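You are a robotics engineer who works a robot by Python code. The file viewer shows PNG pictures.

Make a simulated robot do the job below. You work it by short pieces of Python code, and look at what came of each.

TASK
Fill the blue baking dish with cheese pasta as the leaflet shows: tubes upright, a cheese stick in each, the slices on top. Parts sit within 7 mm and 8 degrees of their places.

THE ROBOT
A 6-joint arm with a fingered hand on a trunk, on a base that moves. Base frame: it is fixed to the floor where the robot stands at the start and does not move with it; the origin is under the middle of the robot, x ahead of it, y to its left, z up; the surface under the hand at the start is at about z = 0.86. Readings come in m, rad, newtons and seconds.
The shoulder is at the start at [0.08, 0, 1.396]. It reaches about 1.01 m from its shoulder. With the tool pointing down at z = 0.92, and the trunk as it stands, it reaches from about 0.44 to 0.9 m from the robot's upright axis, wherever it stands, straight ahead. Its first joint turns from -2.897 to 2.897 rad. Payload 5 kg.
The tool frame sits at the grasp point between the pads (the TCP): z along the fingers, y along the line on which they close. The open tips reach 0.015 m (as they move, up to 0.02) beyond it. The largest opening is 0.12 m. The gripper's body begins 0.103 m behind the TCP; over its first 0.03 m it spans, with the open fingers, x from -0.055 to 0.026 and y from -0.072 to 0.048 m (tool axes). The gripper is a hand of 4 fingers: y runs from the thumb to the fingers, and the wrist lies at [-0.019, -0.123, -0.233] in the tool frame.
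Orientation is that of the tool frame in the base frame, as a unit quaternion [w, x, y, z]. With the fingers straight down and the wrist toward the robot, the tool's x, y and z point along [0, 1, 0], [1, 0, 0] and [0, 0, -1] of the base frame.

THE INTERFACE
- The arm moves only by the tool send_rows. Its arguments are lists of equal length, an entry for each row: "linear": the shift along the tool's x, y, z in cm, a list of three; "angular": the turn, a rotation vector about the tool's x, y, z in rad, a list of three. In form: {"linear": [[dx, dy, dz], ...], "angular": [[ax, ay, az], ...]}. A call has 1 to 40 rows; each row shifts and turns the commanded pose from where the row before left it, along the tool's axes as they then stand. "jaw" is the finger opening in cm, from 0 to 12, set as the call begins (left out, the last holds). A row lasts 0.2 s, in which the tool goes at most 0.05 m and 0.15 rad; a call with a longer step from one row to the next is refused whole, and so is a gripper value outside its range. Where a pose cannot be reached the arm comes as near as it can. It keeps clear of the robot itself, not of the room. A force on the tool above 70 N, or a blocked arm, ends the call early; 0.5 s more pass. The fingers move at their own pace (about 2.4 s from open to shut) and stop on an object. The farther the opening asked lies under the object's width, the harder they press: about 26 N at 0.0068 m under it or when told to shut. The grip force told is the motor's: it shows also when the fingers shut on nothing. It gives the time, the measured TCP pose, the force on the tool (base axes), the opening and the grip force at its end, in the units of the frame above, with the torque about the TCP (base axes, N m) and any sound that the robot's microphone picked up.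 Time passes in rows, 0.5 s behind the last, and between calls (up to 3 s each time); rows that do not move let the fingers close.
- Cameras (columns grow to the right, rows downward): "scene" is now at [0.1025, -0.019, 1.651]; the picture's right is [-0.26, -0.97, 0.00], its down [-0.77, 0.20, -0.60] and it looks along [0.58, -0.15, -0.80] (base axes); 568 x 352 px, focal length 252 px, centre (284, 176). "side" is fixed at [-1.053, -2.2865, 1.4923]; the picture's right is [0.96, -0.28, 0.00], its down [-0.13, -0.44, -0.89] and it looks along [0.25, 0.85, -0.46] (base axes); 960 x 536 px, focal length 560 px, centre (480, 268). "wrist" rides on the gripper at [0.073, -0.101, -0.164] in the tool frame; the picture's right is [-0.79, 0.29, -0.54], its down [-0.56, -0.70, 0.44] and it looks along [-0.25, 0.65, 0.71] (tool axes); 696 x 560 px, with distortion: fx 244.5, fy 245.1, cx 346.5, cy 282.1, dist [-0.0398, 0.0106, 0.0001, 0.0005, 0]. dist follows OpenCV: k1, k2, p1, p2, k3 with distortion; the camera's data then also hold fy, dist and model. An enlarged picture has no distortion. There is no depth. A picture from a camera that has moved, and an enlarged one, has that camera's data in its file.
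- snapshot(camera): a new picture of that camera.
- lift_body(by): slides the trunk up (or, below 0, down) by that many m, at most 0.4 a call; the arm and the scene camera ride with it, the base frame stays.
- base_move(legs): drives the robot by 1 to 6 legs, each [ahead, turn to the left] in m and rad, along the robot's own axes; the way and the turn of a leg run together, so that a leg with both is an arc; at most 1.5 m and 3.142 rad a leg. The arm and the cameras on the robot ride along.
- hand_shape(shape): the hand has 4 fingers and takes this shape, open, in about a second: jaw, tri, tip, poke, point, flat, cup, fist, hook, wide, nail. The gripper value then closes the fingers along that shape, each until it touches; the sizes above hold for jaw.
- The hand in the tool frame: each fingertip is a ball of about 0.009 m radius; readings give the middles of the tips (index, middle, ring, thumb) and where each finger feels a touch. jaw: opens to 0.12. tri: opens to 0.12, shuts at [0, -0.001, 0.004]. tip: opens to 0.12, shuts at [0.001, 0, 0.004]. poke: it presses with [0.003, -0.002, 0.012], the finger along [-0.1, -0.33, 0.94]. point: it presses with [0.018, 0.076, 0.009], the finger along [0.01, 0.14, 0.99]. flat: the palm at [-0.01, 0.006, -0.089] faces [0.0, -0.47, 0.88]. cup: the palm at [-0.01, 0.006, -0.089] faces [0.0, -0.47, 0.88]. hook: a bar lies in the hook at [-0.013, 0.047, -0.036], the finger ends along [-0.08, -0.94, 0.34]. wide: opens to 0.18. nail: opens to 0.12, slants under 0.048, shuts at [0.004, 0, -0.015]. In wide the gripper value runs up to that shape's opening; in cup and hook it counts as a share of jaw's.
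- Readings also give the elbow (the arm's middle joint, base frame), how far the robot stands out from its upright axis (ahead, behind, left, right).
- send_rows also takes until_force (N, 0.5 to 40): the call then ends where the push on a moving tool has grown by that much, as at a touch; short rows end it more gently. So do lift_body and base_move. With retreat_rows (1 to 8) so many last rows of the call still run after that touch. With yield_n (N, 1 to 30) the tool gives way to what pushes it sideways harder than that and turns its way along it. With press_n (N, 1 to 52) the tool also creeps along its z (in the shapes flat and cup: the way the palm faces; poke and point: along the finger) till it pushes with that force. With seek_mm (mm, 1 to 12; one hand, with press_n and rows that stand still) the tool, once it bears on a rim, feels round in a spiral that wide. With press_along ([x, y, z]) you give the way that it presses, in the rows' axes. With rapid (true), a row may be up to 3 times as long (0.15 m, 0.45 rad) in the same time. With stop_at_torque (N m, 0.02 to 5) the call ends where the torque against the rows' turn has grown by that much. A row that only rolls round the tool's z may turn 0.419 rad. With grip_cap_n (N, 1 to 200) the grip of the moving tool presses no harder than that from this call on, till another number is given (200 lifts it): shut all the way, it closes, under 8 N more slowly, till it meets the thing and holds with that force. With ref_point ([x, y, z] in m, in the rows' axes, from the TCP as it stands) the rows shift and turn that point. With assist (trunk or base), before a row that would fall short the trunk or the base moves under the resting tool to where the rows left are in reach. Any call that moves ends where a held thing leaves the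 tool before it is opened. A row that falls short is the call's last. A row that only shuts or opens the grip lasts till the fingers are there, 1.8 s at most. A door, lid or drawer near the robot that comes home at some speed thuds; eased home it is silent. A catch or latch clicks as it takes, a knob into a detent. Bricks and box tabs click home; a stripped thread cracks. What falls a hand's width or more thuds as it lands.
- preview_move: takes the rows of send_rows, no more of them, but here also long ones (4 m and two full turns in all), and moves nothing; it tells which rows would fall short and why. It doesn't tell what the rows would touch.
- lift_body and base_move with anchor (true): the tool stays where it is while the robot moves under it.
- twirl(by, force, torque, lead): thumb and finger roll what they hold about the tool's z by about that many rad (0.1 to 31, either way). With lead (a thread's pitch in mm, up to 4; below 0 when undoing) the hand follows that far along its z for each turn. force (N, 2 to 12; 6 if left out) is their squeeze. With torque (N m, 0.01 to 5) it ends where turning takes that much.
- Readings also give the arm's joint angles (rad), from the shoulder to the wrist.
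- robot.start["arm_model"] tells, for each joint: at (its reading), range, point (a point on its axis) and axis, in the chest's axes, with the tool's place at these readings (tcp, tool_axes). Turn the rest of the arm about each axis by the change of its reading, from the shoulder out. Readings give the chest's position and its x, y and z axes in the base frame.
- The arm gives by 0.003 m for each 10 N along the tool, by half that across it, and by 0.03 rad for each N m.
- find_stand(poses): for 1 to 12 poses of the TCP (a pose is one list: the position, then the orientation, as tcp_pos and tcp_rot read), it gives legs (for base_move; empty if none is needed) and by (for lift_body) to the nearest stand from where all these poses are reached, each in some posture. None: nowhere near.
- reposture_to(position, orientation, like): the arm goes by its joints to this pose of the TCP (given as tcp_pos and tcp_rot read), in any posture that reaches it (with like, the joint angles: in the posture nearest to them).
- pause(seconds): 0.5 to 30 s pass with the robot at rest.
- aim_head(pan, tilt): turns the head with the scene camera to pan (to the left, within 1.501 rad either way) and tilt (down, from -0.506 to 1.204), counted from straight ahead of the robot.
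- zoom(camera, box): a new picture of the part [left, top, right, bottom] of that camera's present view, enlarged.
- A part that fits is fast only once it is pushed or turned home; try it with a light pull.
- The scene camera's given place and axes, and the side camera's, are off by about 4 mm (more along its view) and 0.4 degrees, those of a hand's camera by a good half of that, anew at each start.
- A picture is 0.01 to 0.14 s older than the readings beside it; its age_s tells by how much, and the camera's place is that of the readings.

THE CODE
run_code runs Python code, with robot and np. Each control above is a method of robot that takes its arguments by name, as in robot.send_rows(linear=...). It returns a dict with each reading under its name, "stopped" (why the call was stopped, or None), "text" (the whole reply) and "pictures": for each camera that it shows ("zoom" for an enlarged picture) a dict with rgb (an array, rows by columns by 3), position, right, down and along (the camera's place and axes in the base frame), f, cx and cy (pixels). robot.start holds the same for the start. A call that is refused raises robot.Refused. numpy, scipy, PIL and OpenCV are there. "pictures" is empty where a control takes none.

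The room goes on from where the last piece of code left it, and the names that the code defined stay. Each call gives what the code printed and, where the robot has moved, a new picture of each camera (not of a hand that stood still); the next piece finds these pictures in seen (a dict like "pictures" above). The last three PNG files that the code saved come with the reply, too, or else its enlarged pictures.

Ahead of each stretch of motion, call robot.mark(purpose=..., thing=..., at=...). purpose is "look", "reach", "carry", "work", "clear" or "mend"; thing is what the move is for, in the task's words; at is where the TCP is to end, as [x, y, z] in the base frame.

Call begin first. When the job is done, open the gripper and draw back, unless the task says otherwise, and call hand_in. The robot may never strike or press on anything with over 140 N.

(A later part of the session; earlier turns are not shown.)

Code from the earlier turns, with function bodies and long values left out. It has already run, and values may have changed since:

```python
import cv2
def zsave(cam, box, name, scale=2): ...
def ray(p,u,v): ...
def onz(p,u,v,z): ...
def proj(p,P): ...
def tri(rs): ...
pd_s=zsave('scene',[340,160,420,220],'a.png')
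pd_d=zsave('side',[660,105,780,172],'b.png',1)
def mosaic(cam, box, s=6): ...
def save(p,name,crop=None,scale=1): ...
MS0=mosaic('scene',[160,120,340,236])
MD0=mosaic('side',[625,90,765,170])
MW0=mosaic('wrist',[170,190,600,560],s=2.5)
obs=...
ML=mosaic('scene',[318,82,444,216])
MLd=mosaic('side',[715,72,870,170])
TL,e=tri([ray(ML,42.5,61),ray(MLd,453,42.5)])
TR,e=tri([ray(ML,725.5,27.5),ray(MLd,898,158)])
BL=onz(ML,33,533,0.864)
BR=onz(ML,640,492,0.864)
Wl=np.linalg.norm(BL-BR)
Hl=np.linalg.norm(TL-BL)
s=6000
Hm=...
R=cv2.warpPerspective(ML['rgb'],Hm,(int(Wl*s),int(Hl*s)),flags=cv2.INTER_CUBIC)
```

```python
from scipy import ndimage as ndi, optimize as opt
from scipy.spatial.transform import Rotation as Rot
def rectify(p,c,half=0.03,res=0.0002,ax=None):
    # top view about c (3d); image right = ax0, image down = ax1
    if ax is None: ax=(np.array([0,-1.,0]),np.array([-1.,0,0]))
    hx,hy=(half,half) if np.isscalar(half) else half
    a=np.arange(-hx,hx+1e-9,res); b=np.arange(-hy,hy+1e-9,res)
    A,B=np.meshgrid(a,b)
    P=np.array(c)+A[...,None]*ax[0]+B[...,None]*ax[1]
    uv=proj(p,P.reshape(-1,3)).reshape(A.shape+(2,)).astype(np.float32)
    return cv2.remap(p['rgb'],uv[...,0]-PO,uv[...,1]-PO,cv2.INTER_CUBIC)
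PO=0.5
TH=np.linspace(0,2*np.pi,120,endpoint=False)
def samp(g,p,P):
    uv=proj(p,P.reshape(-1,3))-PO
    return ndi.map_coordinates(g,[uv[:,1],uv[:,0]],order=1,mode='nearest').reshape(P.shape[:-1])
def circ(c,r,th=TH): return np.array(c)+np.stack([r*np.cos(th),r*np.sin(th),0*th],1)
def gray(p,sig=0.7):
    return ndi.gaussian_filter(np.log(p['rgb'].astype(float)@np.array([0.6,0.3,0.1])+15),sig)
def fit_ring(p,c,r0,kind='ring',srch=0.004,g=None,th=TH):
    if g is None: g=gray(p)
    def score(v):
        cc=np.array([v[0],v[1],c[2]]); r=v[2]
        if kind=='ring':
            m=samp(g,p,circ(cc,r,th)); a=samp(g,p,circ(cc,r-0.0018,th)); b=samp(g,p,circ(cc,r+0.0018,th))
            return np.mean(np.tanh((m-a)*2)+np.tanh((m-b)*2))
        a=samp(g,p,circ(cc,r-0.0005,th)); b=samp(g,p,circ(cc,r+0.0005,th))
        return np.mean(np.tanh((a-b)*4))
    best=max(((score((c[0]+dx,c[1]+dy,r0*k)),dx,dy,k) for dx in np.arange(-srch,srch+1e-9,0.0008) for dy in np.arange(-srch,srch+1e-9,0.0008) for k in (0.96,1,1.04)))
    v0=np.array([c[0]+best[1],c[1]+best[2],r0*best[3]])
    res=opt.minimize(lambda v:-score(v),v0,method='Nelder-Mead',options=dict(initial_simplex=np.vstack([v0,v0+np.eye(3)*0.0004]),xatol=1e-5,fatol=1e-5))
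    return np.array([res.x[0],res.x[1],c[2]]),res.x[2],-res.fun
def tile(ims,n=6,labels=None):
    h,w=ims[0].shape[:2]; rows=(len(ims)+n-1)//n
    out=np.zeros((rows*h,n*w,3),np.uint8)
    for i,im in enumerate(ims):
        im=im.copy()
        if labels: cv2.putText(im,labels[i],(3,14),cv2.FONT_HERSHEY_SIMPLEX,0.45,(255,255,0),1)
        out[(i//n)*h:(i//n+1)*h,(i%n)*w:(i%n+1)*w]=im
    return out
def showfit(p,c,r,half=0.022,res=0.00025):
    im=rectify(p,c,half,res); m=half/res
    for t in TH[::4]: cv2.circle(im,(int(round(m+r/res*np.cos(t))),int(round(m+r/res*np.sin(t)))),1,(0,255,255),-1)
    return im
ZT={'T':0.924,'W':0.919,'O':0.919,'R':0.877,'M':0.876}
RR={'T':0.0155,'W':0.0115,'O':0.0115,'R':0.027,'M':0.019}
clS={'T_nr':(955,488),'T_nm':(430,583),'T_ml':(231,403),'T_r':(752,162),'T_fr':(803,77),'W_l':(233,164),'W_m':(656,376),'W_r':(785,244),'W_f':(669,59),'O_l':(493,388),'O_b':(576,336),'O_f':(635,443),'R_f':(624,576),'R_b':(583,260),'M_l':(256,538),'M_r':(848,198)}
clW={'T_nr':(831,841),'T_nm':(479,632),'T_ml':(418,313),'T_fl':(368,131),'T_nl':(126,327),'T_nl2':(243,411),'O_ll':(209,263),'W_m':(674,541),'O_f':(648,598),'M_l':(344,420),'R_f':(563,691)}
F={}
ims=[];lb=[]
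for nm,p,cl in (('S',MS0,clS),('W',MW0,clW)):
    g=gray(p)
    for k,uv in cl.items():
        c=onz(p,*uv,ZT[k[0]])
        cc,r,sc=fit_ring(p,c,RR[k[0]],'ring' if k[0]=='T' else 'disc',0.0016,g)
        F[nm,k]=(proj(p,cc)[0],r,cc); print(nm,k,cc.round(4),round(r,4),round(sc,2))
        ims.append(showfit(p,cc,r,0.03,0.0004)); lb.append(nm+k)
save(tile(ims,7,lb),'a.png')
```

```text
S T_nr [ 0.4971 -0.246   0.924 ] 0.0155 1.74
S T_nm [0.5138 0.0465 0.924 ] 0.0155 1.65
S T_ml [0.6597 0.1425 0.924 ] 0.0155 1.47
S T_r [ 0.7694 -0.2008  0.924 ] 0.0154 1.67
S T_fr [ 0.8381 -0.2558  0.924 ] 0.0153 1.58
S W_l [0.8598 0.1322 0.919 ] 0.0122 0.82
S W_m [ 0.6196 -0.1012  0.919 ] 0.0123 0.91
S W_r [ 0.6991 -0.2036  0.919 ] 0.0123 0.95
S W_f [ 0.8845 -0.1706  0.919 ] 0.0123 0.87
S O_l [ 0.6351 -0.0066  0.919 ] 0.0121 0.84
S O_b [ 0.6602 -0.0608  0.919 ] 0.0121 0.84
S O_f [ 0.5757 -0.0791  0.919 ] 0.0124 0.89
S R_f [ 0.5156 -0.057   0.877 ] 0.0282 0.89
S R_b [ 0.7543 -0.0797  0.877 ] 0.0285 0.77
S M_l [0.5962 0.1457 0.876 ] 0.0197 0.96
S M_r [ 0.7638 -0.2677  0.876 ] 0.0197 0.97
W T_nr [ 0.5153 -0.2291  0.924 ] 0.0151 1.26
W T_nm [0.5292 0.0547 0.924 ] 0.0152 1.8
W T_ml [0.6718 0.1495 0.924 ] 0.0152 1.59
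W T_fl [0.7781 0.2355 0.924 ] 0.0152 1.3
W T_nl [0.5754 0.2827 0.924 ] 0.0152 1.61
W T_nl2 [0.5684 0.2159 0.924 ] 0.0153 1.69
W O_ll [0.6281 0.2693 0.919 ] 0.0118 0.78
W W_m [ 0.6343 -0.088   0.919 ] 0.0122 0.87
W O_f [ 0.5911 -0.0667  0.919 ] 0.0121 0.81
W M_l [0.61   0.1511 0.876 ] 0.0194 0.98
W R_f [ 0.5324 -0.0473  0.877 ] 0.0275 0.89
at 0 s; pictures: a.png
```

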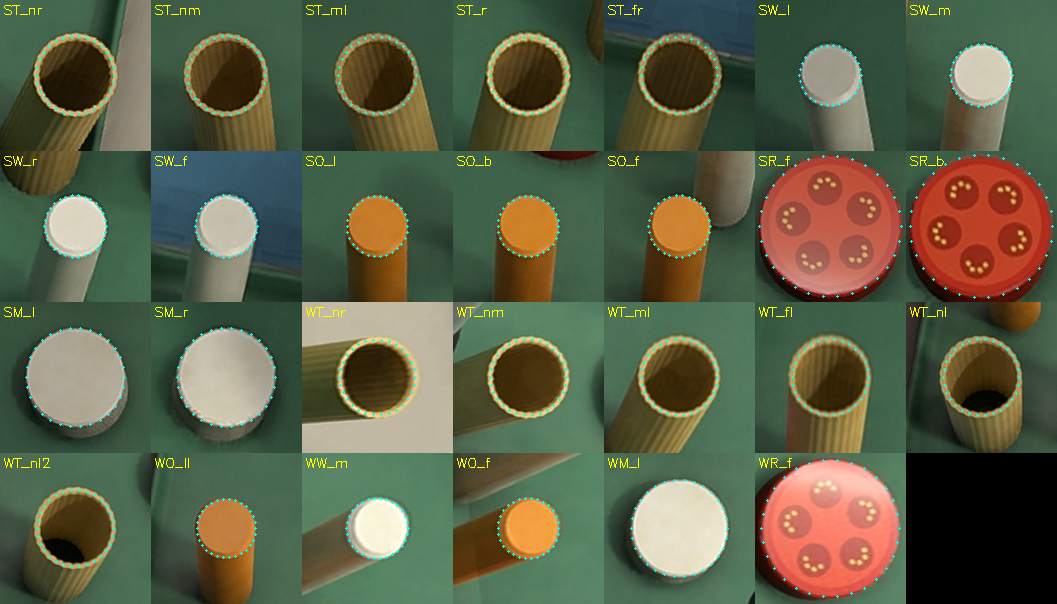

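```python
def geo(p): return {k:(np.array(p[k],float) if k in('position','right','down','along') else p[k]) for k in ('position','right','down','along','f','cx','cy')}
def corr(p,d):
    q=dict(p); B=np.stack([p['right'],p['down'],p['along']],1)
    q['position']=p['position']+B@d[:3]; B2=B@Rot.from_rotvec(d[3:6]).as_matrix()
    q['right'],q['down'],q['along']=B2.T; return q
VIEWS={'S0':('scene',geo(MS0)),'D0':('side',geo(MD0)),'W0':('wrist',geo(MW0))}
OBS=[] # view, name, uv, apparent radius (r/depth), sigma px
for (nm,k),(uv,r,cc) in F.items():
    v={'S':'S0','W':'W0'}[nm]; p=VIEWS[v][1]
    OBS.append((v,k,uv,r/((cc-p['position'])@p['along']) if k[0]=='T' else None,0.5 if k[0] in 'TM' else 0.8))
sideobs={k:b for k,(a,b) in obs.items()}
sideobs.update({'T_nl':(124,84),'T_nl2':(160,100),'T_fl':(373,81),'O_ll':(189,89)})
g=gray(MD0)
for k,uv in sideobs.items(): OBS.append(('D0',k,np.array(uv,float),None,1.0))
CAL={'scene':np.zeros(6),'side':np.zeros(6),'wrist':np.zeros(6)}
POS={k:F[n,k][2].copy() for n,k in F}
EXTRA=[]
def cls(k): return k[0]
def bundle(verbose=True):
    global ZT,RT,VC
    names=sorted({o[1] for o in OBS}); vs=list(VIEWS); cl=sorted({cls(k) for k in names})
    x0=np.concatenate([CAL['scene'],CAL['side'],CAL['wrist'],np.zeros(6*len(vs)),[ZT[c] for c in cl],[0.0153]]+[POS[k][:2] for k in names])
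    def unpack(x):
        cal={'scene':x[:6],'side':x[6:12],'wrist':x[12:18]}; i=18
        vc={v:x[i+6*j:i+6*j+6] for j,v in enumerate(vs)}; i+=6*len(vs)
        z=dict(zip(cl,x[i:i+len(cl)])); i+=len(cl); rt=x[i]; i+=1
        pos={k:np.array([x[i+2*j],x[i+2*j+1],z[cls(k)]]) for j,k in enumerate(names)}
        return cal,vc,z,rt,pos
    def res(x):
        cal,vc,z,rt,pos=unpack(x); r=[]
        cams={v:corr(VIEWS[v][1],cal[VIEWS[v][0]]+vc[v]) for v in vs}
        for v,k,uv,ar,s in OBS:
            p=cams[v]; r+=list((proj(p,pos[k])[0]-uv)/s)
            if ar is not None: r.append((ar*((pos[k]-p['position'])@p['along'])-rt)/0.00015)
        sg=np.array([0.004,0.004,0.006,0.007,0.007,0.007])
        r+=list(cal['scene']/sg)+list(cal['side']/sg)+list(cal['wrist']/(0.6*sg))
        for v in vs: r+=list(vc[v]/({'wrist':np.array([4e-4]*3+[1.5e-3]*3),'scene':np.array([3e-4]*3+[3e-4]*3),'side':np.array([1e-5]*6)}[VIEWS[v][0]]))
        for f in EXTRA: r+=list(f(cal,z,pos))
        return np.array(r)
    s=opt.least_squares(res,x0,x_scale=1e-3,loss='soft_l1',f_scale=2)
    cal,VC,z,RT,pos=unpack(s.x); CAL.update(cal); ZT.update(z); POS.update(pos)
    if verbose:
        print('cost',s.cost,len(s.fun),'max',np.abs(s.fun).max()); print({k:v.round(4) for k,v in CAL.items()}); print({k:round(v,4) for k,v in ZT.items()},RT)
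    return s
s=bundle()
for k in sorted(POS): print(k,POS[k].round(4))
C=np.linalg.inv(s.jac.T@s.jac); print(np.sqrt(np.diag(C))[-50:].round(4))
```

```text
cost 6.640160896239539 133 max 1.3380206132840538
{'scene': array([-0.0008, -0.0019,  0.0045,  0.0094, -0.0015, -0.0044]), 'side': array([ 0.0002,  0.0023,  0.001 , -0.0003,  0.0015,  0.0059]), 'wrist': array([ 0.0001,  0.0002, -0.0033, -0.0018,  0.0041, -0.0008])}
{'T': np.float64(0.9161), 'W': np.float64(0.9111), 'O': np.float64(0.9111), 'R': np.float64(0.8695), 'M': np.float64(0.8687)} 0.015716616909740563
M_l [0.6119 0.1466 0.8687]
M_r [ 0.7859 -0.2717  0.8687]
O_b [ 0.6793 -0.062   0.9111]
O_f [ 0.5932 -0.0808  0.9111]
O_l [ 0.6531 -0.007   0.9111]
O_ll [0.6316 0.2683 0.9111]
R_b [ 0.7748 -0.0808  0.8695]
R_f [ 0.5318 -0.0587  0.8695]
T_fl [0.787  0.2329 0.9161]
T_fr [ 0.863  -0.2597  0.9161]
T_ml [0.677  0.1441 0.9161]
T_nl [0.5772 0.2823 0.9161]
T_nl2 [0.5699 0.2132 0.9161]
T_nm [0.5291 0.0461 0.9161]
T_nr [ 0.5141 -0.2502  0.9161]
T_r [ 0.792  -0.2038  0.9161]
W_f [ 0.9098 -0.1728  0.9111]
W_l [0.8818 0.135  0.9111]
W_m [ 0.6381 -0.1031  0.9111]
W_r [ 0.7202 -0.207   0.9111]
[0.0004 0.0015 0.0015 0.0014 0.0032 0.003  0.003  0.003  0.003  0.0001
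 0.0031 0.0025 0.0036 0.0029 0.0032 0.0025 0.003  0.0024 0.0031 0.0025
 0.0031 0.0026 0.0034 0.0027 0.003  0.0024 0.0035 0.0027 0.0036 0.0029
 0.0031 0.0025 0.0031 0.0026 0.003  0.0025 0.003  0.0023 0.003  0.0025
 0.0034 0.0027 0.0038 0.003  0.0036 0.0029 0.0031 0.0025 0.0032 0.0027]
at 0 s; pictures: none, as the robot has not moved
```

```python
def cam(p,kind): return corr(p,CAL[kind])
cS=cam(ML,'scene'); cD=cam(pd_d,'side'); cS2=cam(pd_s,'scene')
for a,b in (((837,510),(555,387)),((879,402),(662,396))):
    print(tri([ray(cS2,a[0]/2,a[1]/2),ray(cD,*b)]))
ang=np.radians(-135.5)
DU=np.array([np.cos(ang),np.sin(ang),0]); DV=np.array([-np.sin(ang),np.cos(ang),0]) # DU to the right end, DV to the far row
print(DU,DV)
hs=[onz(cS2,u/2,v/2,0.891) for u,v in ((303,156),(251,252),(879,402),(837,510))]
DC=np.mean(hs,0); print(DC)
im=rectify(cS2,[DC[0],DC[1],0.893],(0.11,0.07),0.0002,(DU,-DV)); save(im,'a.png')
save(pd_d,'b.png',crop=(480,270,780,490),scale=3)
```

```text
(array([ 0.44721443, -0.53879626,  0.89203112]), [np.float64(0.00020981909265488044), np.float64(0.00020981909265502304)])
(array([ 0.47918278, -0.57189067,  0.89322461]), [np.float64(0.00110172397938494), np.float64(0.0011017239793852881)])
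[-0.71325045 -0.70090926  0.        ] [ 0.70090926 -0.71325045  0.        ]
[ 0.52980678 -0.49092748  0.891     ]
at 0 s; pictures: a.png, b.png
```

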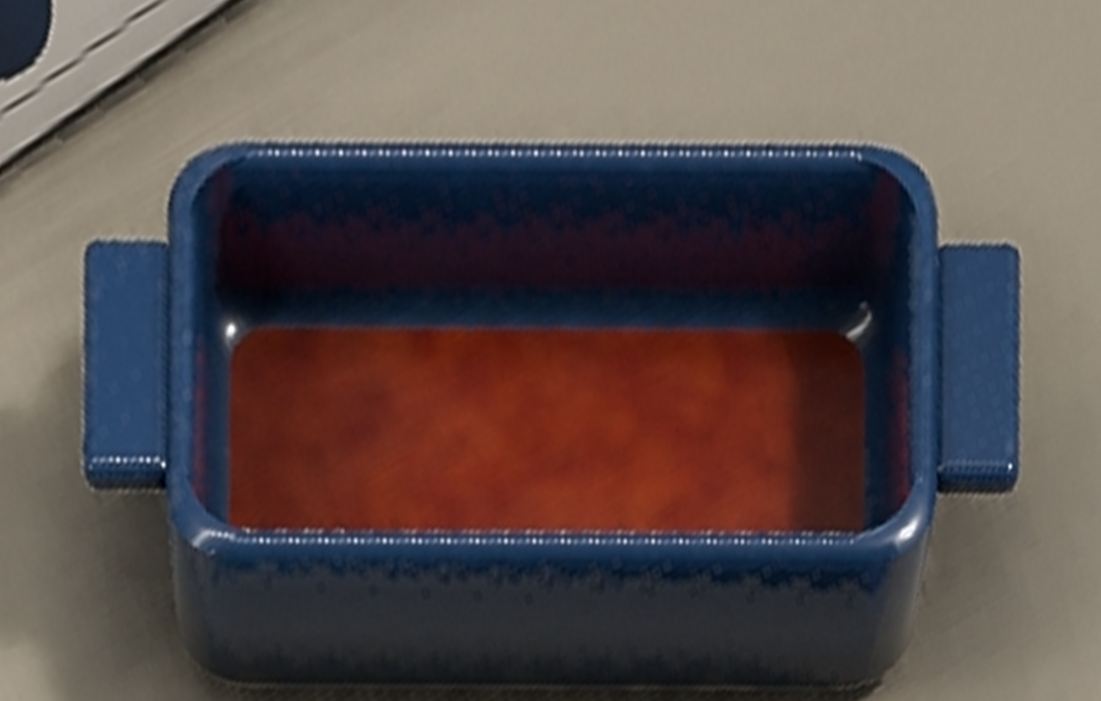

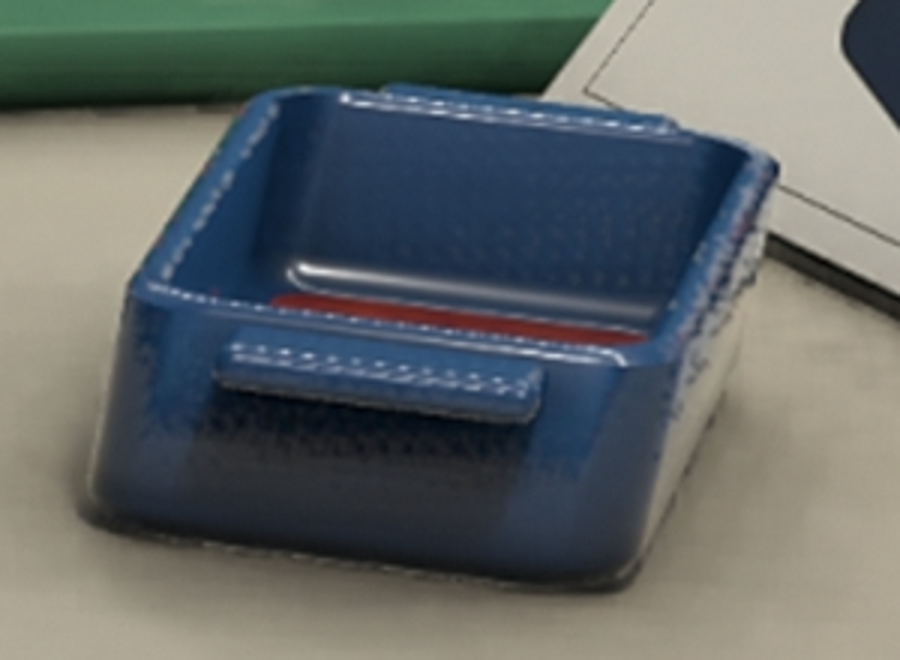

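```python
AM=robot.start['arm_model']
q0=np.array(AM['at']); PT=np.array(AM['point']); AX=np.array(AM['axis']); RG=np.array(AM['range'])
T0R=np.array(AM['tool_axes']).T; T0p=np.array(AM['tcp'])
CH=np.array([0,0,1.396])
def fk(q,ch=CH):
    R=np.eye(3);t=np.zeros(3);pts=[]
    for i in range(7):
        pts.append(R@PT[i]+t+ch)
        if i==2: continue
        Ri=Rot.from_rotvec(AX[i]/np.linalg.norm(AX[i])*(q[i]-q0[i])).as_matrix()
        t=t+R@(PT[i]-Ri@PT[i]); R=R@Ri
    return R@T0p+t+ch,R@T0R,np.array(pts)
idx=[0,1,3,4,5,6]
def ik(p,R,qi=None,ch=CH):
    qi=q0.copy() if qi is None else np.array(qi,float)
    def f(x):
        q=qi.copy();q[idx]=x; a,b,_=fk(q,ch)
        return np.r_[a-p,0.2*Rot.from_matrix(b@R.T).as_rotvec()]
    s=opt.least_squares(f,np.clip(qi[idx],RG[idx,0]+1e-3,RG[idx,1]-1e-3),bounds=(RG[idx,0],RG[idx,1]))
    q=qi.copy();q[idx]=s.x; return q,np.linalg.norm(s.fun)
def Rdown(yaw,pitch=0,roll=0):
    # yaw (deg): heading of the tool's y
    a=np.radians(yaw); y=np.array([np.cos(a),np.sin(a),0]); z=np.array([0,0,-1.]); x=np.cross(y,z)
    return np.stack([x,y,z],1)@Rot.from_rotvec(np.radians([pitch,roll,0])).as_matrix()
print(Rdown(0))
for k in sorted(POS):
    P=POS[k]; rad=np.degrees(np.arctan2(P[1],P[0]-0.08))
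    for yaw in (rad,-45,-20):
        q,e=ik(P-[0,0,0.008],Rdown(yaw)); print(k,round(yaw),q.round(2),round(e,4),fk(q)[2][3].round(3))
for z in (0.91,0.98,1.03):
    q,e=ik(np.array([0.53,-0.49,z]),Rdown(-45.5)); print(q.round(2),e,fk(q)[2][3].round(3))
```

```text
[[ 0.  1.  0.]
 [ 1.  0.  0.]
 [ 0.  0. -1.]]
M_l 15 [-0.22  0.15  0.    1.81  0.03 -1.32 -0.04] 0.0 [0.178 0.022 1.   ]
M_l -45 [-0.47  0.28  0.    1.63 -0.61 -1.66  1.12] 0.0 [0.214 0.068 1.016]
M_l -20 [-0.39  0.19  0.    1.76 -0.42 -1.46  0.68] 0.0 [0.185 0.044 1.003]
M_r -21 [ 0.4   0.7   0.    0.94  0.02 -0.99 -0.04] 0.0 [ 0.349 -0.113  1.11 ]
M_r -45 [ 0.32  0.71  0.    0.91 -0.32 -1.06  0.54] 0.0 [ 0.361 -0.092  1.114]
M_r -20 [ 0.4   0.7   0.    0.93  0.04 -0.99 -0.06] 0.0 [ 0.349 -0.114  1.111]
O_b -6 [ 0.14  0.3   0.    1.73  0.02 -1.39 -0.04] 0.0 [ 0.237 -0.023  1.019]
O_b -45 [-0.02  0.35  0.    1.66 -0.45 -1.53  0.71] 0.0 [0.255 0.004 1.026]
O_b -20 [ 0.08  0.3   0.    1.73 -0.16 -1.41  0.24] 0.0 [ 0.237 -0.013  1.019]
O_f -9 [ 0.2   0.11  0.    1.99  0.03 -1.46 -0.04] 0.0 [ 0.163 -0.017  0.996]
O_f -45 [ 0.02  0.15  0.    1.95 -0.43 -1.6   0.64] 0.0 [ 0.179 -0.002  0.999]
O_f -20 [ 0.14  0.11  0.    2.   -0.12 -1.47  0.18] 0.0 [ 0.162 -0.012  0.996]
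O_l -1 [ 0.06  0.24  0.    1.83  0.03 -1.42 -0.04] 0.0 [ 0.213 -0.007  1.009]
O_l -45 [-0.14  0.3   0.    1.74 -0.5  -1.61  0.79] 0.0 [0.234 0.022 1.018]
O_l -20 [-0.04  0.24  0.    1.83 -0.23 -1.46  0.34] 0.0 [0.213 0.005 1.01 ]
O_ll 26 [-0.41  0.33  0.    1.69  0.02 -1.38 -0.04] 0.0 [0.234 0.067 1.023]
O_ll -45 [-0.65  0.51  0.    1.4  -0.65 -1.76  1.26] 0.0 [0.265 0.14  1.06 ]
O_ll -20 [-0.6   0.4   0.    1.59 -0.51 -1.57  0.84] 0.0 [0.239 0.108 1.035]
R_b -7 [ 0.15  0.52  0.    1.26  0.02 -1.13 -0.04] 0.0 [ 0.314 -0.035  1.062]
R_b -45 [ 0.01  0.57  0.    1.17 -0.45 -1.28  0.8 ] 0.0 [ 0.333 -0.003  1.075]
R_b -20 [ 0.1   0.52  0.    1.26 -0.16 -1.16  0.27] 0.0 [ 0.314 -0.023  1.062]
R_f -7 [ 0.19 -0.07  0.    2.08  0.04 -1.36 -0.05] 0.0 [ 0.088 -0.002  0.987]
R_f -45 [-0.04 -0.03  0.    2.03 -0.46 -1.53  0.73] 0.0 [0.106 0.001 0.988]
R_f -20 [ 0.11 -0.08  0.    2.08 -0.15 -1.37  0.23] 0.0 [ 0.087 -0.001  0.987]
T_fl 18 [-0.29  0.67  0.    1.14  0.02 -1.16 -0.03] 0.0 [0.351 0.08  1.1  ]
T_fl -45 [-0.47  0.88  0.    0.73 -0.62 -1.41  1.29] 0.0 [0.382 0.152 1.166]
T_fl -20 [-0.41  0.72  0.    1.04 -0.45 -1.29  0.78] 0.0 [0.352 0.12  1.116]
T_fr -18 [ 0.35  1.04  0.    0.41  0.02 -0.8  -0.04] 0.0 [ 0.428 -0.126  1.222]
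T_fr -45 [ 0.27  1.13  0.    0.21 -0.43 -0.8   0.73] 0.0007 [ 0.451 -0.102  1.257]
T_fr -20 [ 0.34  1.03  0.    0.42 -0.01 -0.81  0.01] 0.0 [ 0.427 -0.124  1.219]
T_ml 14 [-0.2   0.33  0.    1.7   0.02 -1.39 -0.04] 0.0 [0.247 0.033 1.024]
T_ml -45 [-0.41  0.45  0.    1.51 -0.6  -1.67  1.05] 0.0 [0.275 0.085 1.047]
T_ml -20 [-0.34  0.36  0.    1.65 -0.39 -1.5   0.61] 0.0 [0.25  0.06  1.029]
T_nl 30 [-0.47  0.24  0.    1.84  0.03 -1.43 -0.04] 0.0 [0.199 0.061 1.01 ]
T_nl -45 [-0.73  0.43  0.    1.55 -0.68 -1.86  1.28] 0.0 [0.233 0.137 1.042]
T_nl -20 [-0.68  0.32  0.    1.72 -0.55 -1.66  0.88] 0.0 [0.207 0.103 1.021]
T_nl2 24 [-0.36  0.15  0.    1.96  0.03 -1.47 -0.04] 0.0 [0.174 0.036 1.   ]
T_nl2 -45 [-0.63  0.32  0.    1.73 -0.67 -1.86  1.16] 0.0 [0.211 0.097 1.021]
T_nl2 -20 [-0.57  0.21  0.    1.88 -0.5  -1.65  0.77] 0.0 [0.184 0.067 1.006]
T_nm 6 [-0.04 -0.04  0.    2.19  0.04 -1.5  -0.05] 0.0 [0.103 0.001 0.988]
T_nm -45 [-0.33  0.05  0.    2.08 -0.58 -1.78  0.89] 0.0 [0.137 0.02  0.992]
T_nm -20 [-0.21 -0.03  0.    2.17 -0.33 -1.58  0.46] 0.0 [0.108 0.006 0.988]
T_nr -30 [ 0.57  0.08  0.    2.05  0.03 -1.49 -0.04] 0.0 [ 0.139 -0.038  0.993]
T_nr -45 [ 0.49  0.08  0.    2.06 -0.18 -1.51  0.25] 0.0 [ 0.141 -0.032  0.993]
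T_nr -20 [ 0.63  0.09  0.    2.03  0.17 -1.5  -0.24] 0.0 [ 0.142 -0.045  0.994]
T_r -16 [ 0.31  0.66  0.    1.16  0.02 -1.17 -0.03] 0.0 [ 0.345 -0.085  1.097]
T_r -45 [ 0.21  0.68  0.    1.12 -0.35 -1.25  0.59] 0.0 [ 0.359 -0.06   1.103]
T_r -20 [ 0.3   0.65  0.    1.16 -0.03 -1.17  0.06] 0.0 [ 0.346 -0.081  1.096]
W_f -12 [ 0.23  1.12  0.    0.21  0.02 -0.64 -0.03] 0.0145 [ 0.453 -0.088  1.253]
W_f -45 [ 0.14  1.12  0.    0.21 -0.51 -0.78  0.91] 0.0218 [ 0.459 -0.054  1.253]
W_f -20 [ 0.21  1.12  0.    0.21 -0.14 -0.65  0.23] 0.0133 [ 0.455 -0.079  1.253]
W_l 10 [-0.14  0.94  0.    0.58  0.02 -0.88 -0.04] 0.0 [0.429 0.049 1.189]
W_l -45 [-0.28  1.12  0.    0.21 -0.64 -1.02  1.32] 0.0174 [0.448 0.107 1.255]
W_l -20 [-0.23  1.    0.    0.46 -0.42 -0.95  0.73] 0.0 [0.434 0.083 1.21 ]
W_m -10 [ 0.23  0.22  0.    1.85  0.03 -1.42 -0.04] 0.0 [ 0.205 -0.029  1.008]
W_m -45 [ 0.07  0.25  0.    1.8  -0.41 -1.54  0.62] 0.0 [ 0.219 -0.009  1.012]
W_m -20 [ 0.18  0.22  0.    1.85 -0.1  -1.43  0.15] 0.0 [ 0.204 -0.023  1.007]
W_r -18 [ 0.35  0.47  0.    1.47  0.02 -1.29 -0.03] 0.0 [ 0.286 -0.075  1.051]
W_r -45 [ 0.24  0.48  0.    1.44 -0.32 -1.36  0.52] 0.0 [ 0.297 -0.054  1.054]
W_r -20 [ 0.34  0.47  0.    1.47 -0.01 -1.29  0.01] 0.0 [ 0.286 -0.073  1.05 ]
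[ 0.87  0.46  0.    1.51  0.05 -1.32 -0.07] 2.0813058301009524e-08 [ 0.218 -0.164  1.048]
[ 0.87  0.52  0.    1.62  0.05 -1.5  -0.07] 1.1127431152234882e-13 [ 0.232 -0.181  1.062]
[ 0.87  0.58  0.    1.68  0.05 -1.61 -0.06] 2.2636786540733097e-10 [ 0.245 -0.196  1.077]
at 0 s; pictures: none, as the robot has not moved
```

```python
robot.mark(purpose='reach',thing='pasta tube',at=[0.57,0.213,0.913])
r=robot.hand_shape(shape='tri'); print(r['text'])
```

```text
t: 0.9
tcp_pos: [0.563, 0.1923, 1.0642]
tcp_rot: [0.0, 0.707, 0.707, 0.0]
ft_force: [-1.0, -0.5, -0.2]
wrist_torque: [0.02, -0.02, 0.03]
finger_gap: 0.1183
grip_force: 0.0
shape: tri
fingertips: [[0.0106, 0.0679, 0.0034], [-0.0114, 0.0692, 0.0045], [-0.033, -0.0085, -0.0632], [0.0, -0.0694, 0.0022]]
joint angles: [-0.443, 0.372, 0.0, 2.201, -0.283, -1.962, 0.253]
elbow: [0.2462, 0.0786, 1.0317]
trunk travel left (down, up): [-0.675, 0.165]
robot x, y, heading: [-0.0011, -0.0024, 0.001]
stands out: [0.656, 0.296, 0.338, 0.338]
chest position: [-0.0, 0.0011, 1.3958]
chest axes: [[1.0, 0.0, 0.0], [0.0, 1.0, -0.0001], [0.0, 0.0001, 1.0]]
head pan, tilt: [-0.258, 0.925]
at 1 s; pictures: scene, wrist, side
```

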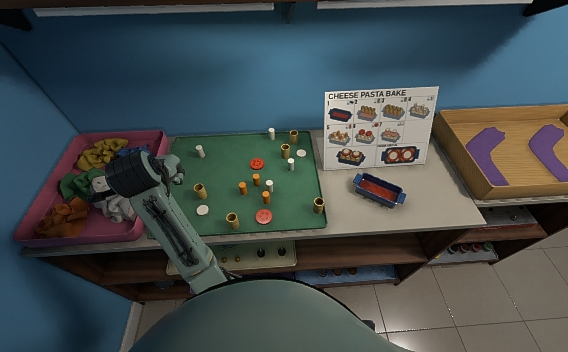

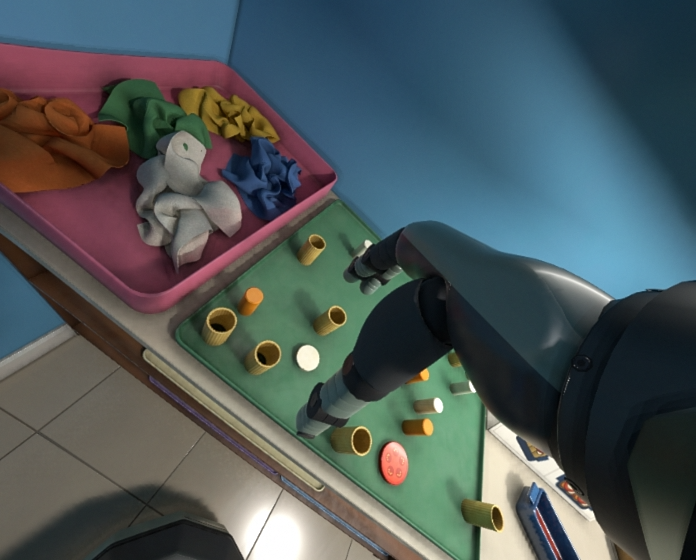

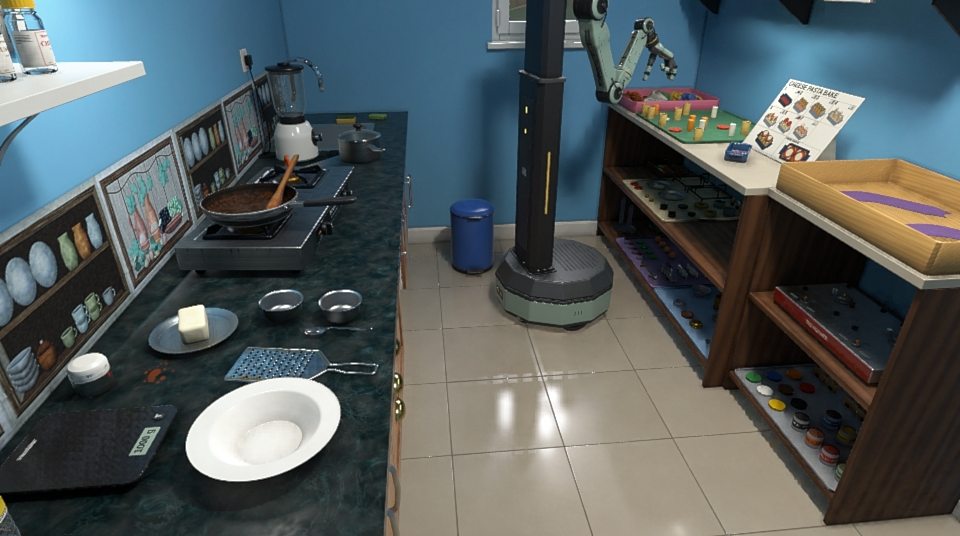

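```python
from scipy.spatial.transform import Slerp
def pose(r):
    w,x,y,z=r['tcp_rot']; return np.array(r['tcp_pos']),Rot.from_quat([x,y,z,w]).as_matrix()
CMD=[np.array([0.56305,0.1923,1.06415]),Rdown(0)]
LAST=r; LOG=[]
def torows(poses):
    p,R=CMD; lin=[];angl=[]
    for p2,R2 in poses:
        lin.append((R.T@(p2-p)*100).tolist()); angl.append(Rot.from_matrix(R.T@R2).as_rotvec().tolist()); p,R=p2,R2
    return lin,angl
def path(wps,R2=None,vmax=0.04,acc=0.012,blend=0.03,rspan=(0,1),wmax=0.11,vend=0.0):
    # polyline with rounded corners, eased speed; the turn is spread over rspan of the way
    p,R=CMD; R2=R if R2 is None else R2
    W=[p]+[np.array(w,float) for w in wps]; pts=[W[0]]
    for i in range(1,len(W)-1):
        a,b,c=W[i-1],W[i],W[i+1]
        la=np.linalg.norm(a-b); lc=np.linalg.norm(c-b)
        da=min(blend,la*(1 if i==1 else 0.5)); dc=min(blend,lc*(1 if i==len(W)-2 else 0.5))
        s=b+(a-b)/max(la,1e-9)*da; e=b+(c-b)/max(lc,1e-9)*dc
        pts+=[(1-t)**2*s+2*t*(1-t)*b+t*t*e for t in np.linspace(0,1,15)]
    pts.append(W[-1]); pts=np.array(pts)
    L=np.r_[0,np.cumsum(np.linalg.norm(np.diff(pts,axis=0),axis=1)+1e-12)]; tot=L[-1]
    rv=Rot.from_matrix(R.T@R2).as_rotvec()
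    for n in range(1,41):
        st=np.minimum(vmax,np.minimum(acc*(np.arange(n)+0.7),vend+acc*(n-np.arange(n)-0.3)))
        if st.sum()<tot: continue
        s=np.cumsum(st)/st.sum()
        u=np.clip((s-rspan[0])/(rspan[1]-rspan[0]),0,1)
        if np.max(np.diff(np.r_[0,u]))*np.linalg.norm(rv)<=wmax: break
    return [(np.array([np.interp(si*tot,L,pts[:,j]) for j in range(3)]),R@Rot.from_rotvec(rv*ui).as_matrix()) for si,ui in zip(s,u)]
def show(r):
    p,R=pose(r); e=np.degrees(Rot.from_matrix(R@CMD[1].T).as_rotvec())
    print('t',r['t'],'stop',r['stopped'],'tcp',p,'err mm',((p-CMD[0])*1000).round(1),'deg',e.round(2),'F',r['ft_force'],'gap',r['finger_gap'],'grip',r['grip_force'],'chest',r['chest position'][2])
    known=('t:','tcp_','ft_force','wrist_torque','finger_gap','grip_force','shape','joint angles','elbow','trunk travel','robot x','stands out','chest','head pan')
    for l in r['text'].split('\n'):
        if not l.startswith(known): print('   ',l)
def run(poses,hold=0,quiet=False,**kw):
    global LAST
    poses=list(poses)
    poses+=[poses[-1] if poses else tuple(CMD)]*hold
    lin,angl=torows(poses)
    r=robot.send_rows(linear=lin,angular=angl,**kw)
    CMD[0],CMD[1]=poses[-1][0].copy(),poses[-1][1].copy()
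    LAST=r; LOG.append((CMD[0].copy(),CMD[1].copy(),{k:v for k,v in r.items() if k!='pictures'}))
    if not quiet or r['stopped']: show(r)
    if r['stopped']: print('STOPPED; CMD set to measured'); CMD[0],CMD[1]=pose(r)
    return r
def prev(poses):
    lin,angl=torows(poses); print(robot.preview_move(linear=lin,angular=angl)['text'])
P=POS['T_nl2']
ps=path([[P[0],P[1],0.99],[P[0],P[1],0.945]],Rdown(-15),vmax=0.03)
print(len(ps)); prev(ps)
robot.mark(purpose='reach',thing='pasta tube',at=[P[0],P[1],0.913])
r=run(ps,hold=1,jaw=5.5)
```

```text
7
every row is in reach
fingertips at the last pose, as now bent (base frame): [[0.639, 0.205, 0.94], [0.634, 0.184, 0.939], [0.554, 0.182, 1.007], [0.503, 0.23, 0.942]]
t 2.9 stop None tcp [0.5701 0.2126 0.9434] err mm [ 0.2 -0.6 -1.6] deg [ 0.16 -0.02  0.21] F [-0.6, -0.5, 0.1] gap 0.0554 grip 0.1 chest 1.3958
    fingertips: [[0.0112, 0.0351, 0.0046], [-0.0117, 0.0363, 0.0039], [-0.0332, -0.0075, -0.0655], [-0.0006, -0.0366, 0.0033]]
    joints allow a turn about the tool's z of: [0.698, -2.094]
at 3 s; pictures: scene, wrist, side
```

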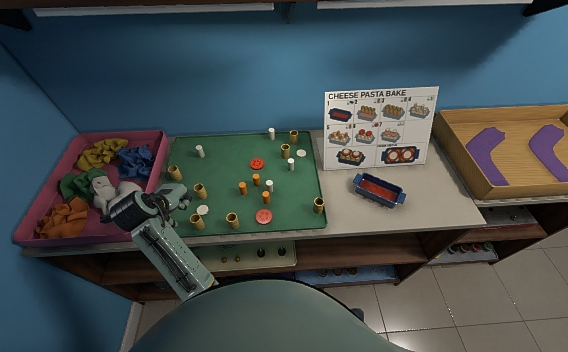

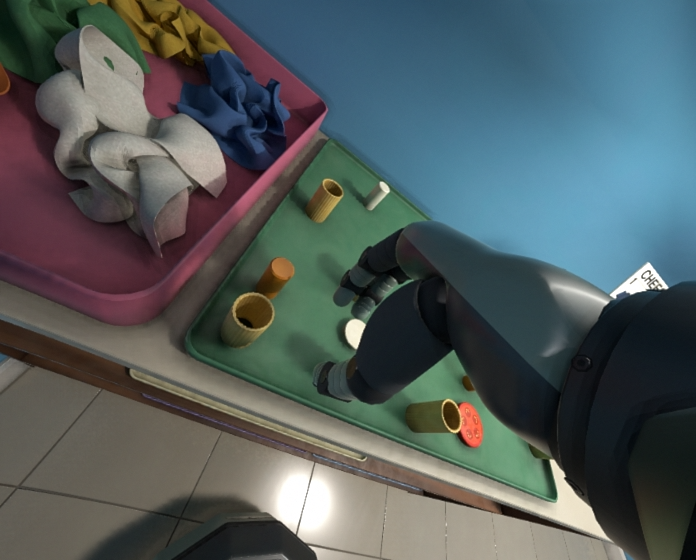

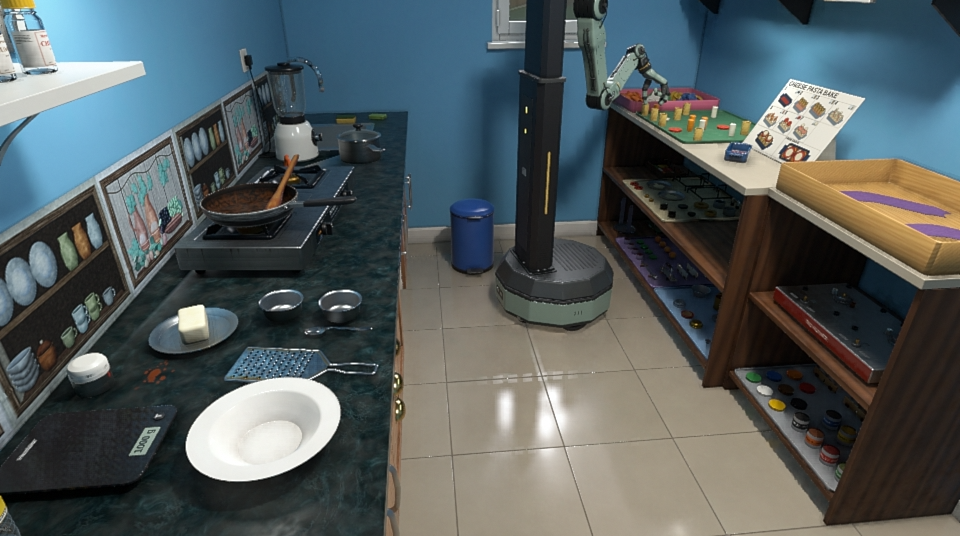

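```python
MW1=mosaic('wrist',[200,160,500,460],s=3)
MS1=mosaic('scene',[140,150,234,236])
MD1=mosaic('side',[620,60,720,130])
def tips(r):
    p,R=pose(r); return p+np.array(r['fingertips'])@R.T
def overlay(p,kind,pts=(),circles=(),balls=(),scale=1):
    q=cam(p,kind); im=cv2.resize(p['rgb'],None,fx=scale,fy=scale,interpolation=cv2.INTER_CUBIC) if scale!=1 else p['rgb'].copy()
    def dot(u,v,col): cv2.circle(im,(int(round((u*scale-0.5)*8)),int(round((v*scale-0.5)*8))),6,col,-1,cv2.LINE_AA,3)
    for P in pts: dot(*proj(q,P)[0],(255,0,255))
    for c,rr in circles:
        for u,v in proj(q,circ(c,rr,TH[::4])): dot(u,v,(0,255,255))
    for b in balls:
        d=b-q['position']; d/=np.linalg.norm(d); e1=np.cross(d,[0,0,1.]); e1/=np.linalg.norm(e1); e2=np.cross(d,e1)
        for u,v in proj(q,b+0.009*(np.cos(TH[::6])[:,None]*e1+np.sin(TH[::6])[:,None]*e2)): dot(u,v,(255,0,255))
    return im
cs=[(POS[k],RT if k[0]=='T' else RR[k[0]]) for k in POS]
save(overlay(MW1,'wrist',circles=cs,balls=tips(r)),'a.png')
save(overlay(MS1,'scene',circles=cs,balls=tips(r),scale=2),'b.png')
save(overlay(MD1,'side',circles=cs,balls=tips(r),scale=2),'c.png')
```

```text
at 3 s; pictures: a.png, b.png, c.png
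```

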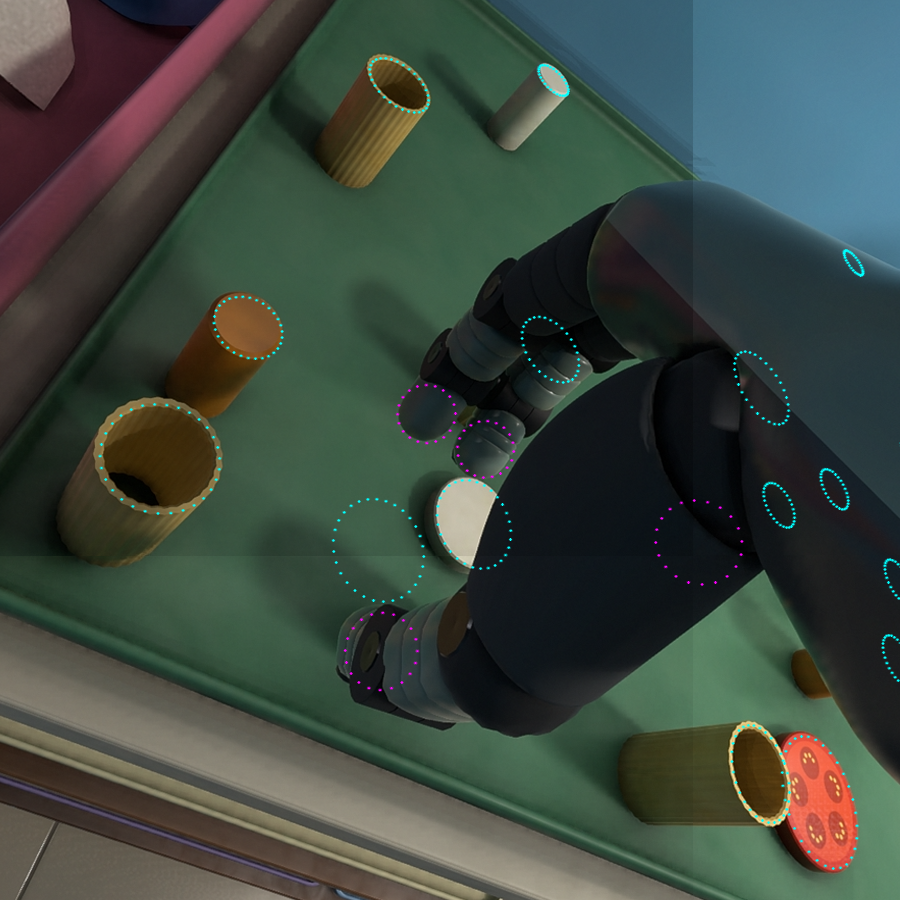

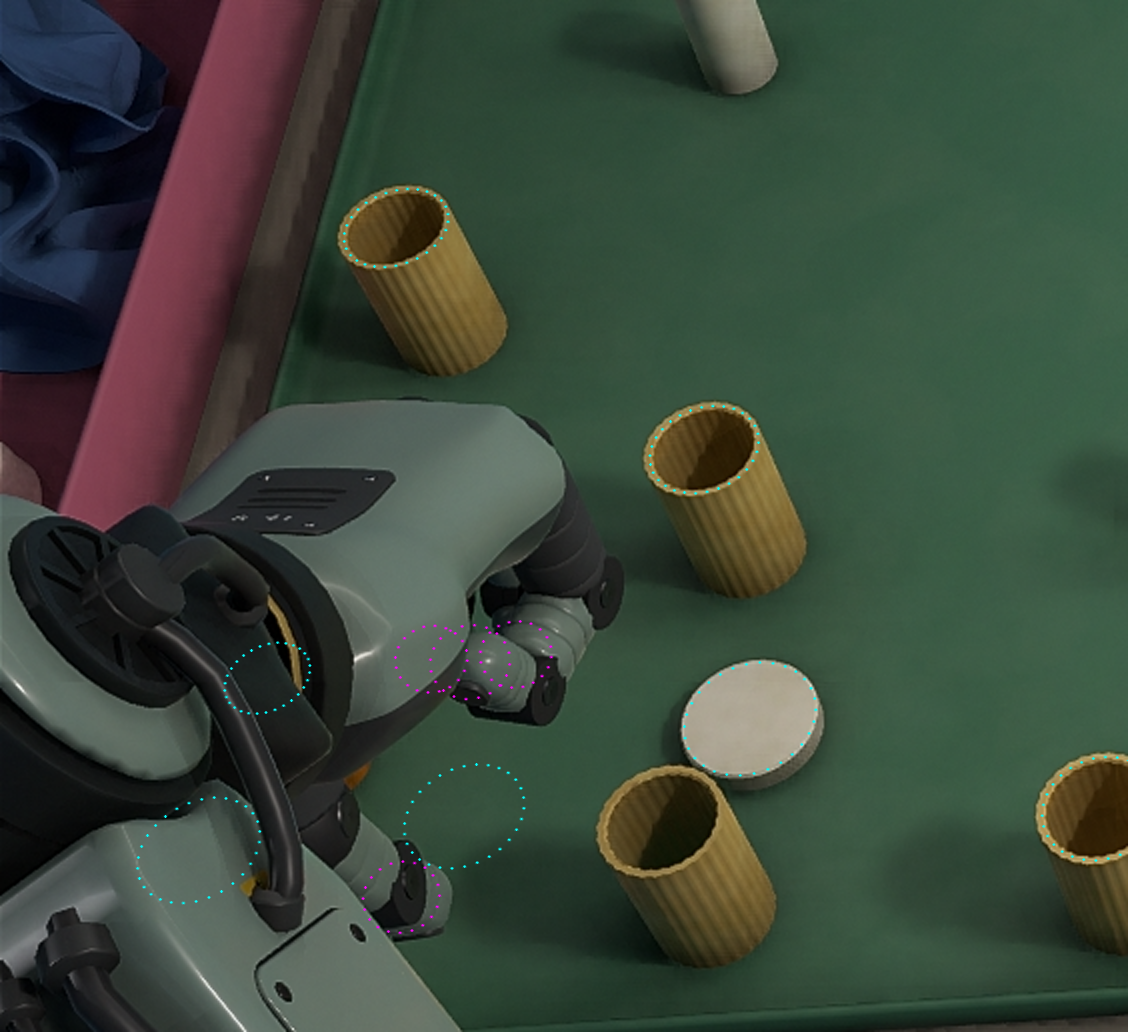

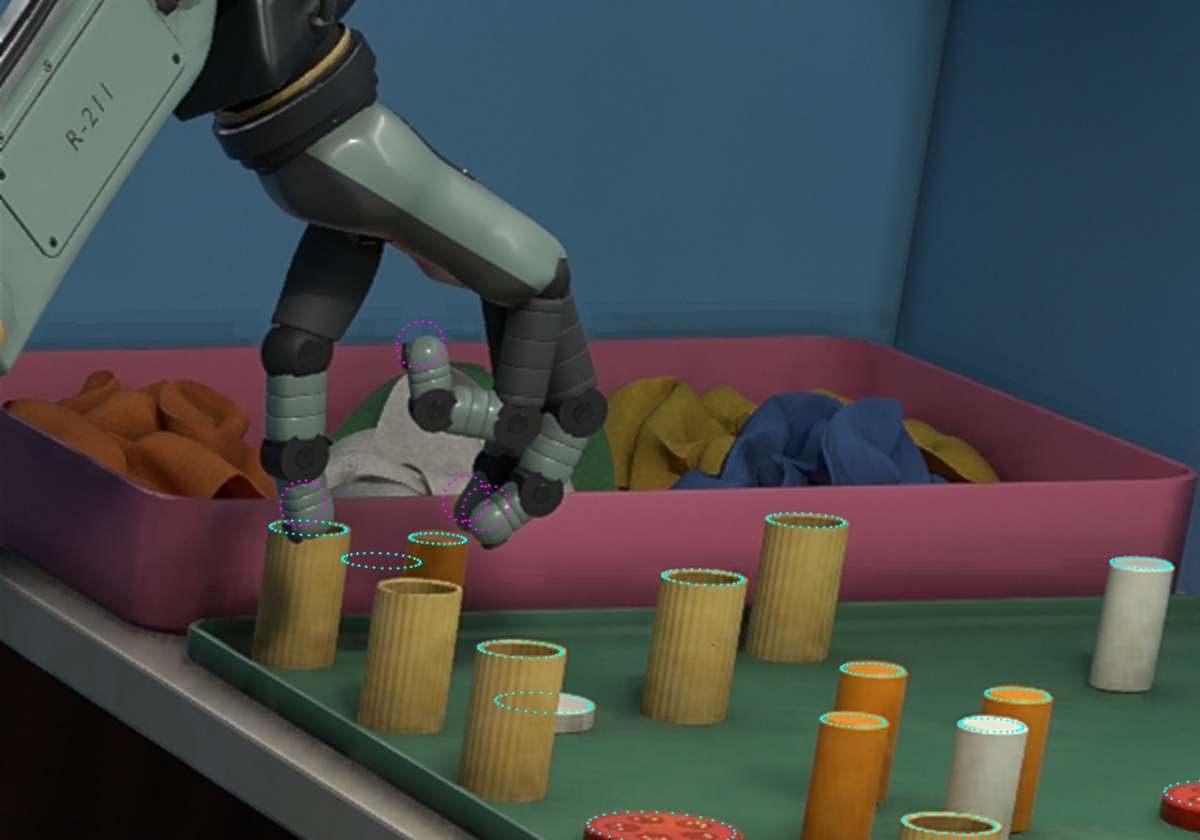

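```python
def addview(name,p,kind,keys,srch=0.003,sig=None,showit=True):
    VIEWS[name]=(kind,geo(p)); q=cam(p,kind); g=gray(p); ims=[];lb=[]
    for k in keys:
        cc,rr,sc=fit_ring(q,POS[k],RT if k[0]=='T' else RR[k[0]]*1.03,'ring' if k[0]=='T' else 'disc',srch,g)
        print(name,k,((cc-POS[k])*1000).round(1),round(rr,4),round(sc,2))
        s=sig or (0.5 if k[0] in 'TM' else 0.8)
        OBS.append((name,k,proj(q,cc)[0],rr/((cc-q['position'])@q['along']) if k[0]=='T' else None,s))
        ims.append(showfit(q,cc,rr,0.03,0.0004)); lb.append(name+k)
    return ims,lb
POS['T_x']=onz(cam(MS1,'scene'),660/2,820/2,ZT['T']); print(POS['T_x'])
a,b=addview('W1',MW1,'wrist',['T_nl','T_fl','T_nm','O_ll','W_l'],0.004)
c,d=addview('S1',MS1,'scene',['T_x','T_fl','T_ml','M_l'])
OBS.append(('D0','T_x',(np.array([420,586])/12+[620,60]-[625,90])*6,None,1.0))
save(tile(a+c,5,b+d),'a.png')
s=bundle()
for k in sorted(POS): print(k,POS[k].round(4))
cs=[(POS[k],RT if k[0]=='T' else RR[k[0]]) for k in POS]
save(overlay(MW1,'wrist',circles=cs,balls=tips(r)),'b.png')
save(overlay(MD1,'side',circles=cs,balls=tips(r),scale=3),'c.png',crop=(300,500,1100,1150))
```

```text
[0.55525009 0.16198554 0.9160872 ]
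W1 T_nl [0.4 0.3 0. ] 0.0158 1.54
W1 T_fl [0.7 0.  0. ] 0.0157 1.39
W1 T_nm [0.1 0.3 0. ] 0.0158 1.7
W1 O_ll [1.7 0.2 0. ] 0.0115 0.66
W1 W_l [ 1.8 -1.   0. ] 0.0118 0.67
S1 T_x [-0.5 -0.5  0. ] 0.0157 1.53
S1 T_fl [0.  0.2 0. ] 0.0157 1.31
S1 T_ml [0.  0.2 0. ] 0.0157 1.46
S1 M_l [0.1 0.  0. ] 0.0199 0.96
cost 10.37386964751083 171 max 1.4313594844670978
{'scene': array([-0.0014, -0.0021,  0.0056,  0.01  , -0.0008, -0.0046]), 'side': array([ 0.0001,  0.0022,  0.0009, -0.0006,  0.002 ,  0.0055]), 'wrist': array([ 0.0005,  0.0001, -0.0023, -0.0015,  0.0042, -0.0016])}
{'T': np.float64(0.916), 'W': np.float64(0.9112), 'O': np.float64(0.9112), 'R': np.float64(0.8695), 'M': np.float64(0.8686)} 0.015717979656651136
M_l [0.613  0.146  0.8686]
M_r [ 0.7871 -0.2721  0.8686]
O_b [ 0.6803 -0.0623  0.9112]
O_f [ 0.5942 -0.081   0.9112]
O_l [ 0.654  -0.0074  0.9112]
O_ll [0.6331 0.2678 0.9112]
R_b [ 0.7758 -0.0811  0.8695]
R_f [ 0.5328 -0.059   0.8695]
T_fl [0.7877 0.2325 0.916 ]
T_fr [ 0.864  -0.2601  0.916 ]
T_ml [0.678  0.1437 0.916 ]
T_nl [0.5781 0.2818 0.916 ]
T_nl2 [0.5708 0.2128 0.916 ]
T_nm [0.5301 0.0457 0.916 ]
T_nr [ 0.5151 -0.2504  0.916 ]
T_r [ 0.793  -0.2041  0.916 ]
T_x [0.5559 0.1609 0.916 ]
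W_f [ 0.9106 -0.1731  0.9112]
W_l [0.8827 0.1344 0.9112]
W_m [ 0.6391 -0.1033  0.9112]
W_r [ 0.7211 -0.2072  0.9112]
at 3 s; pictures: a.png, b.png, c.png
```

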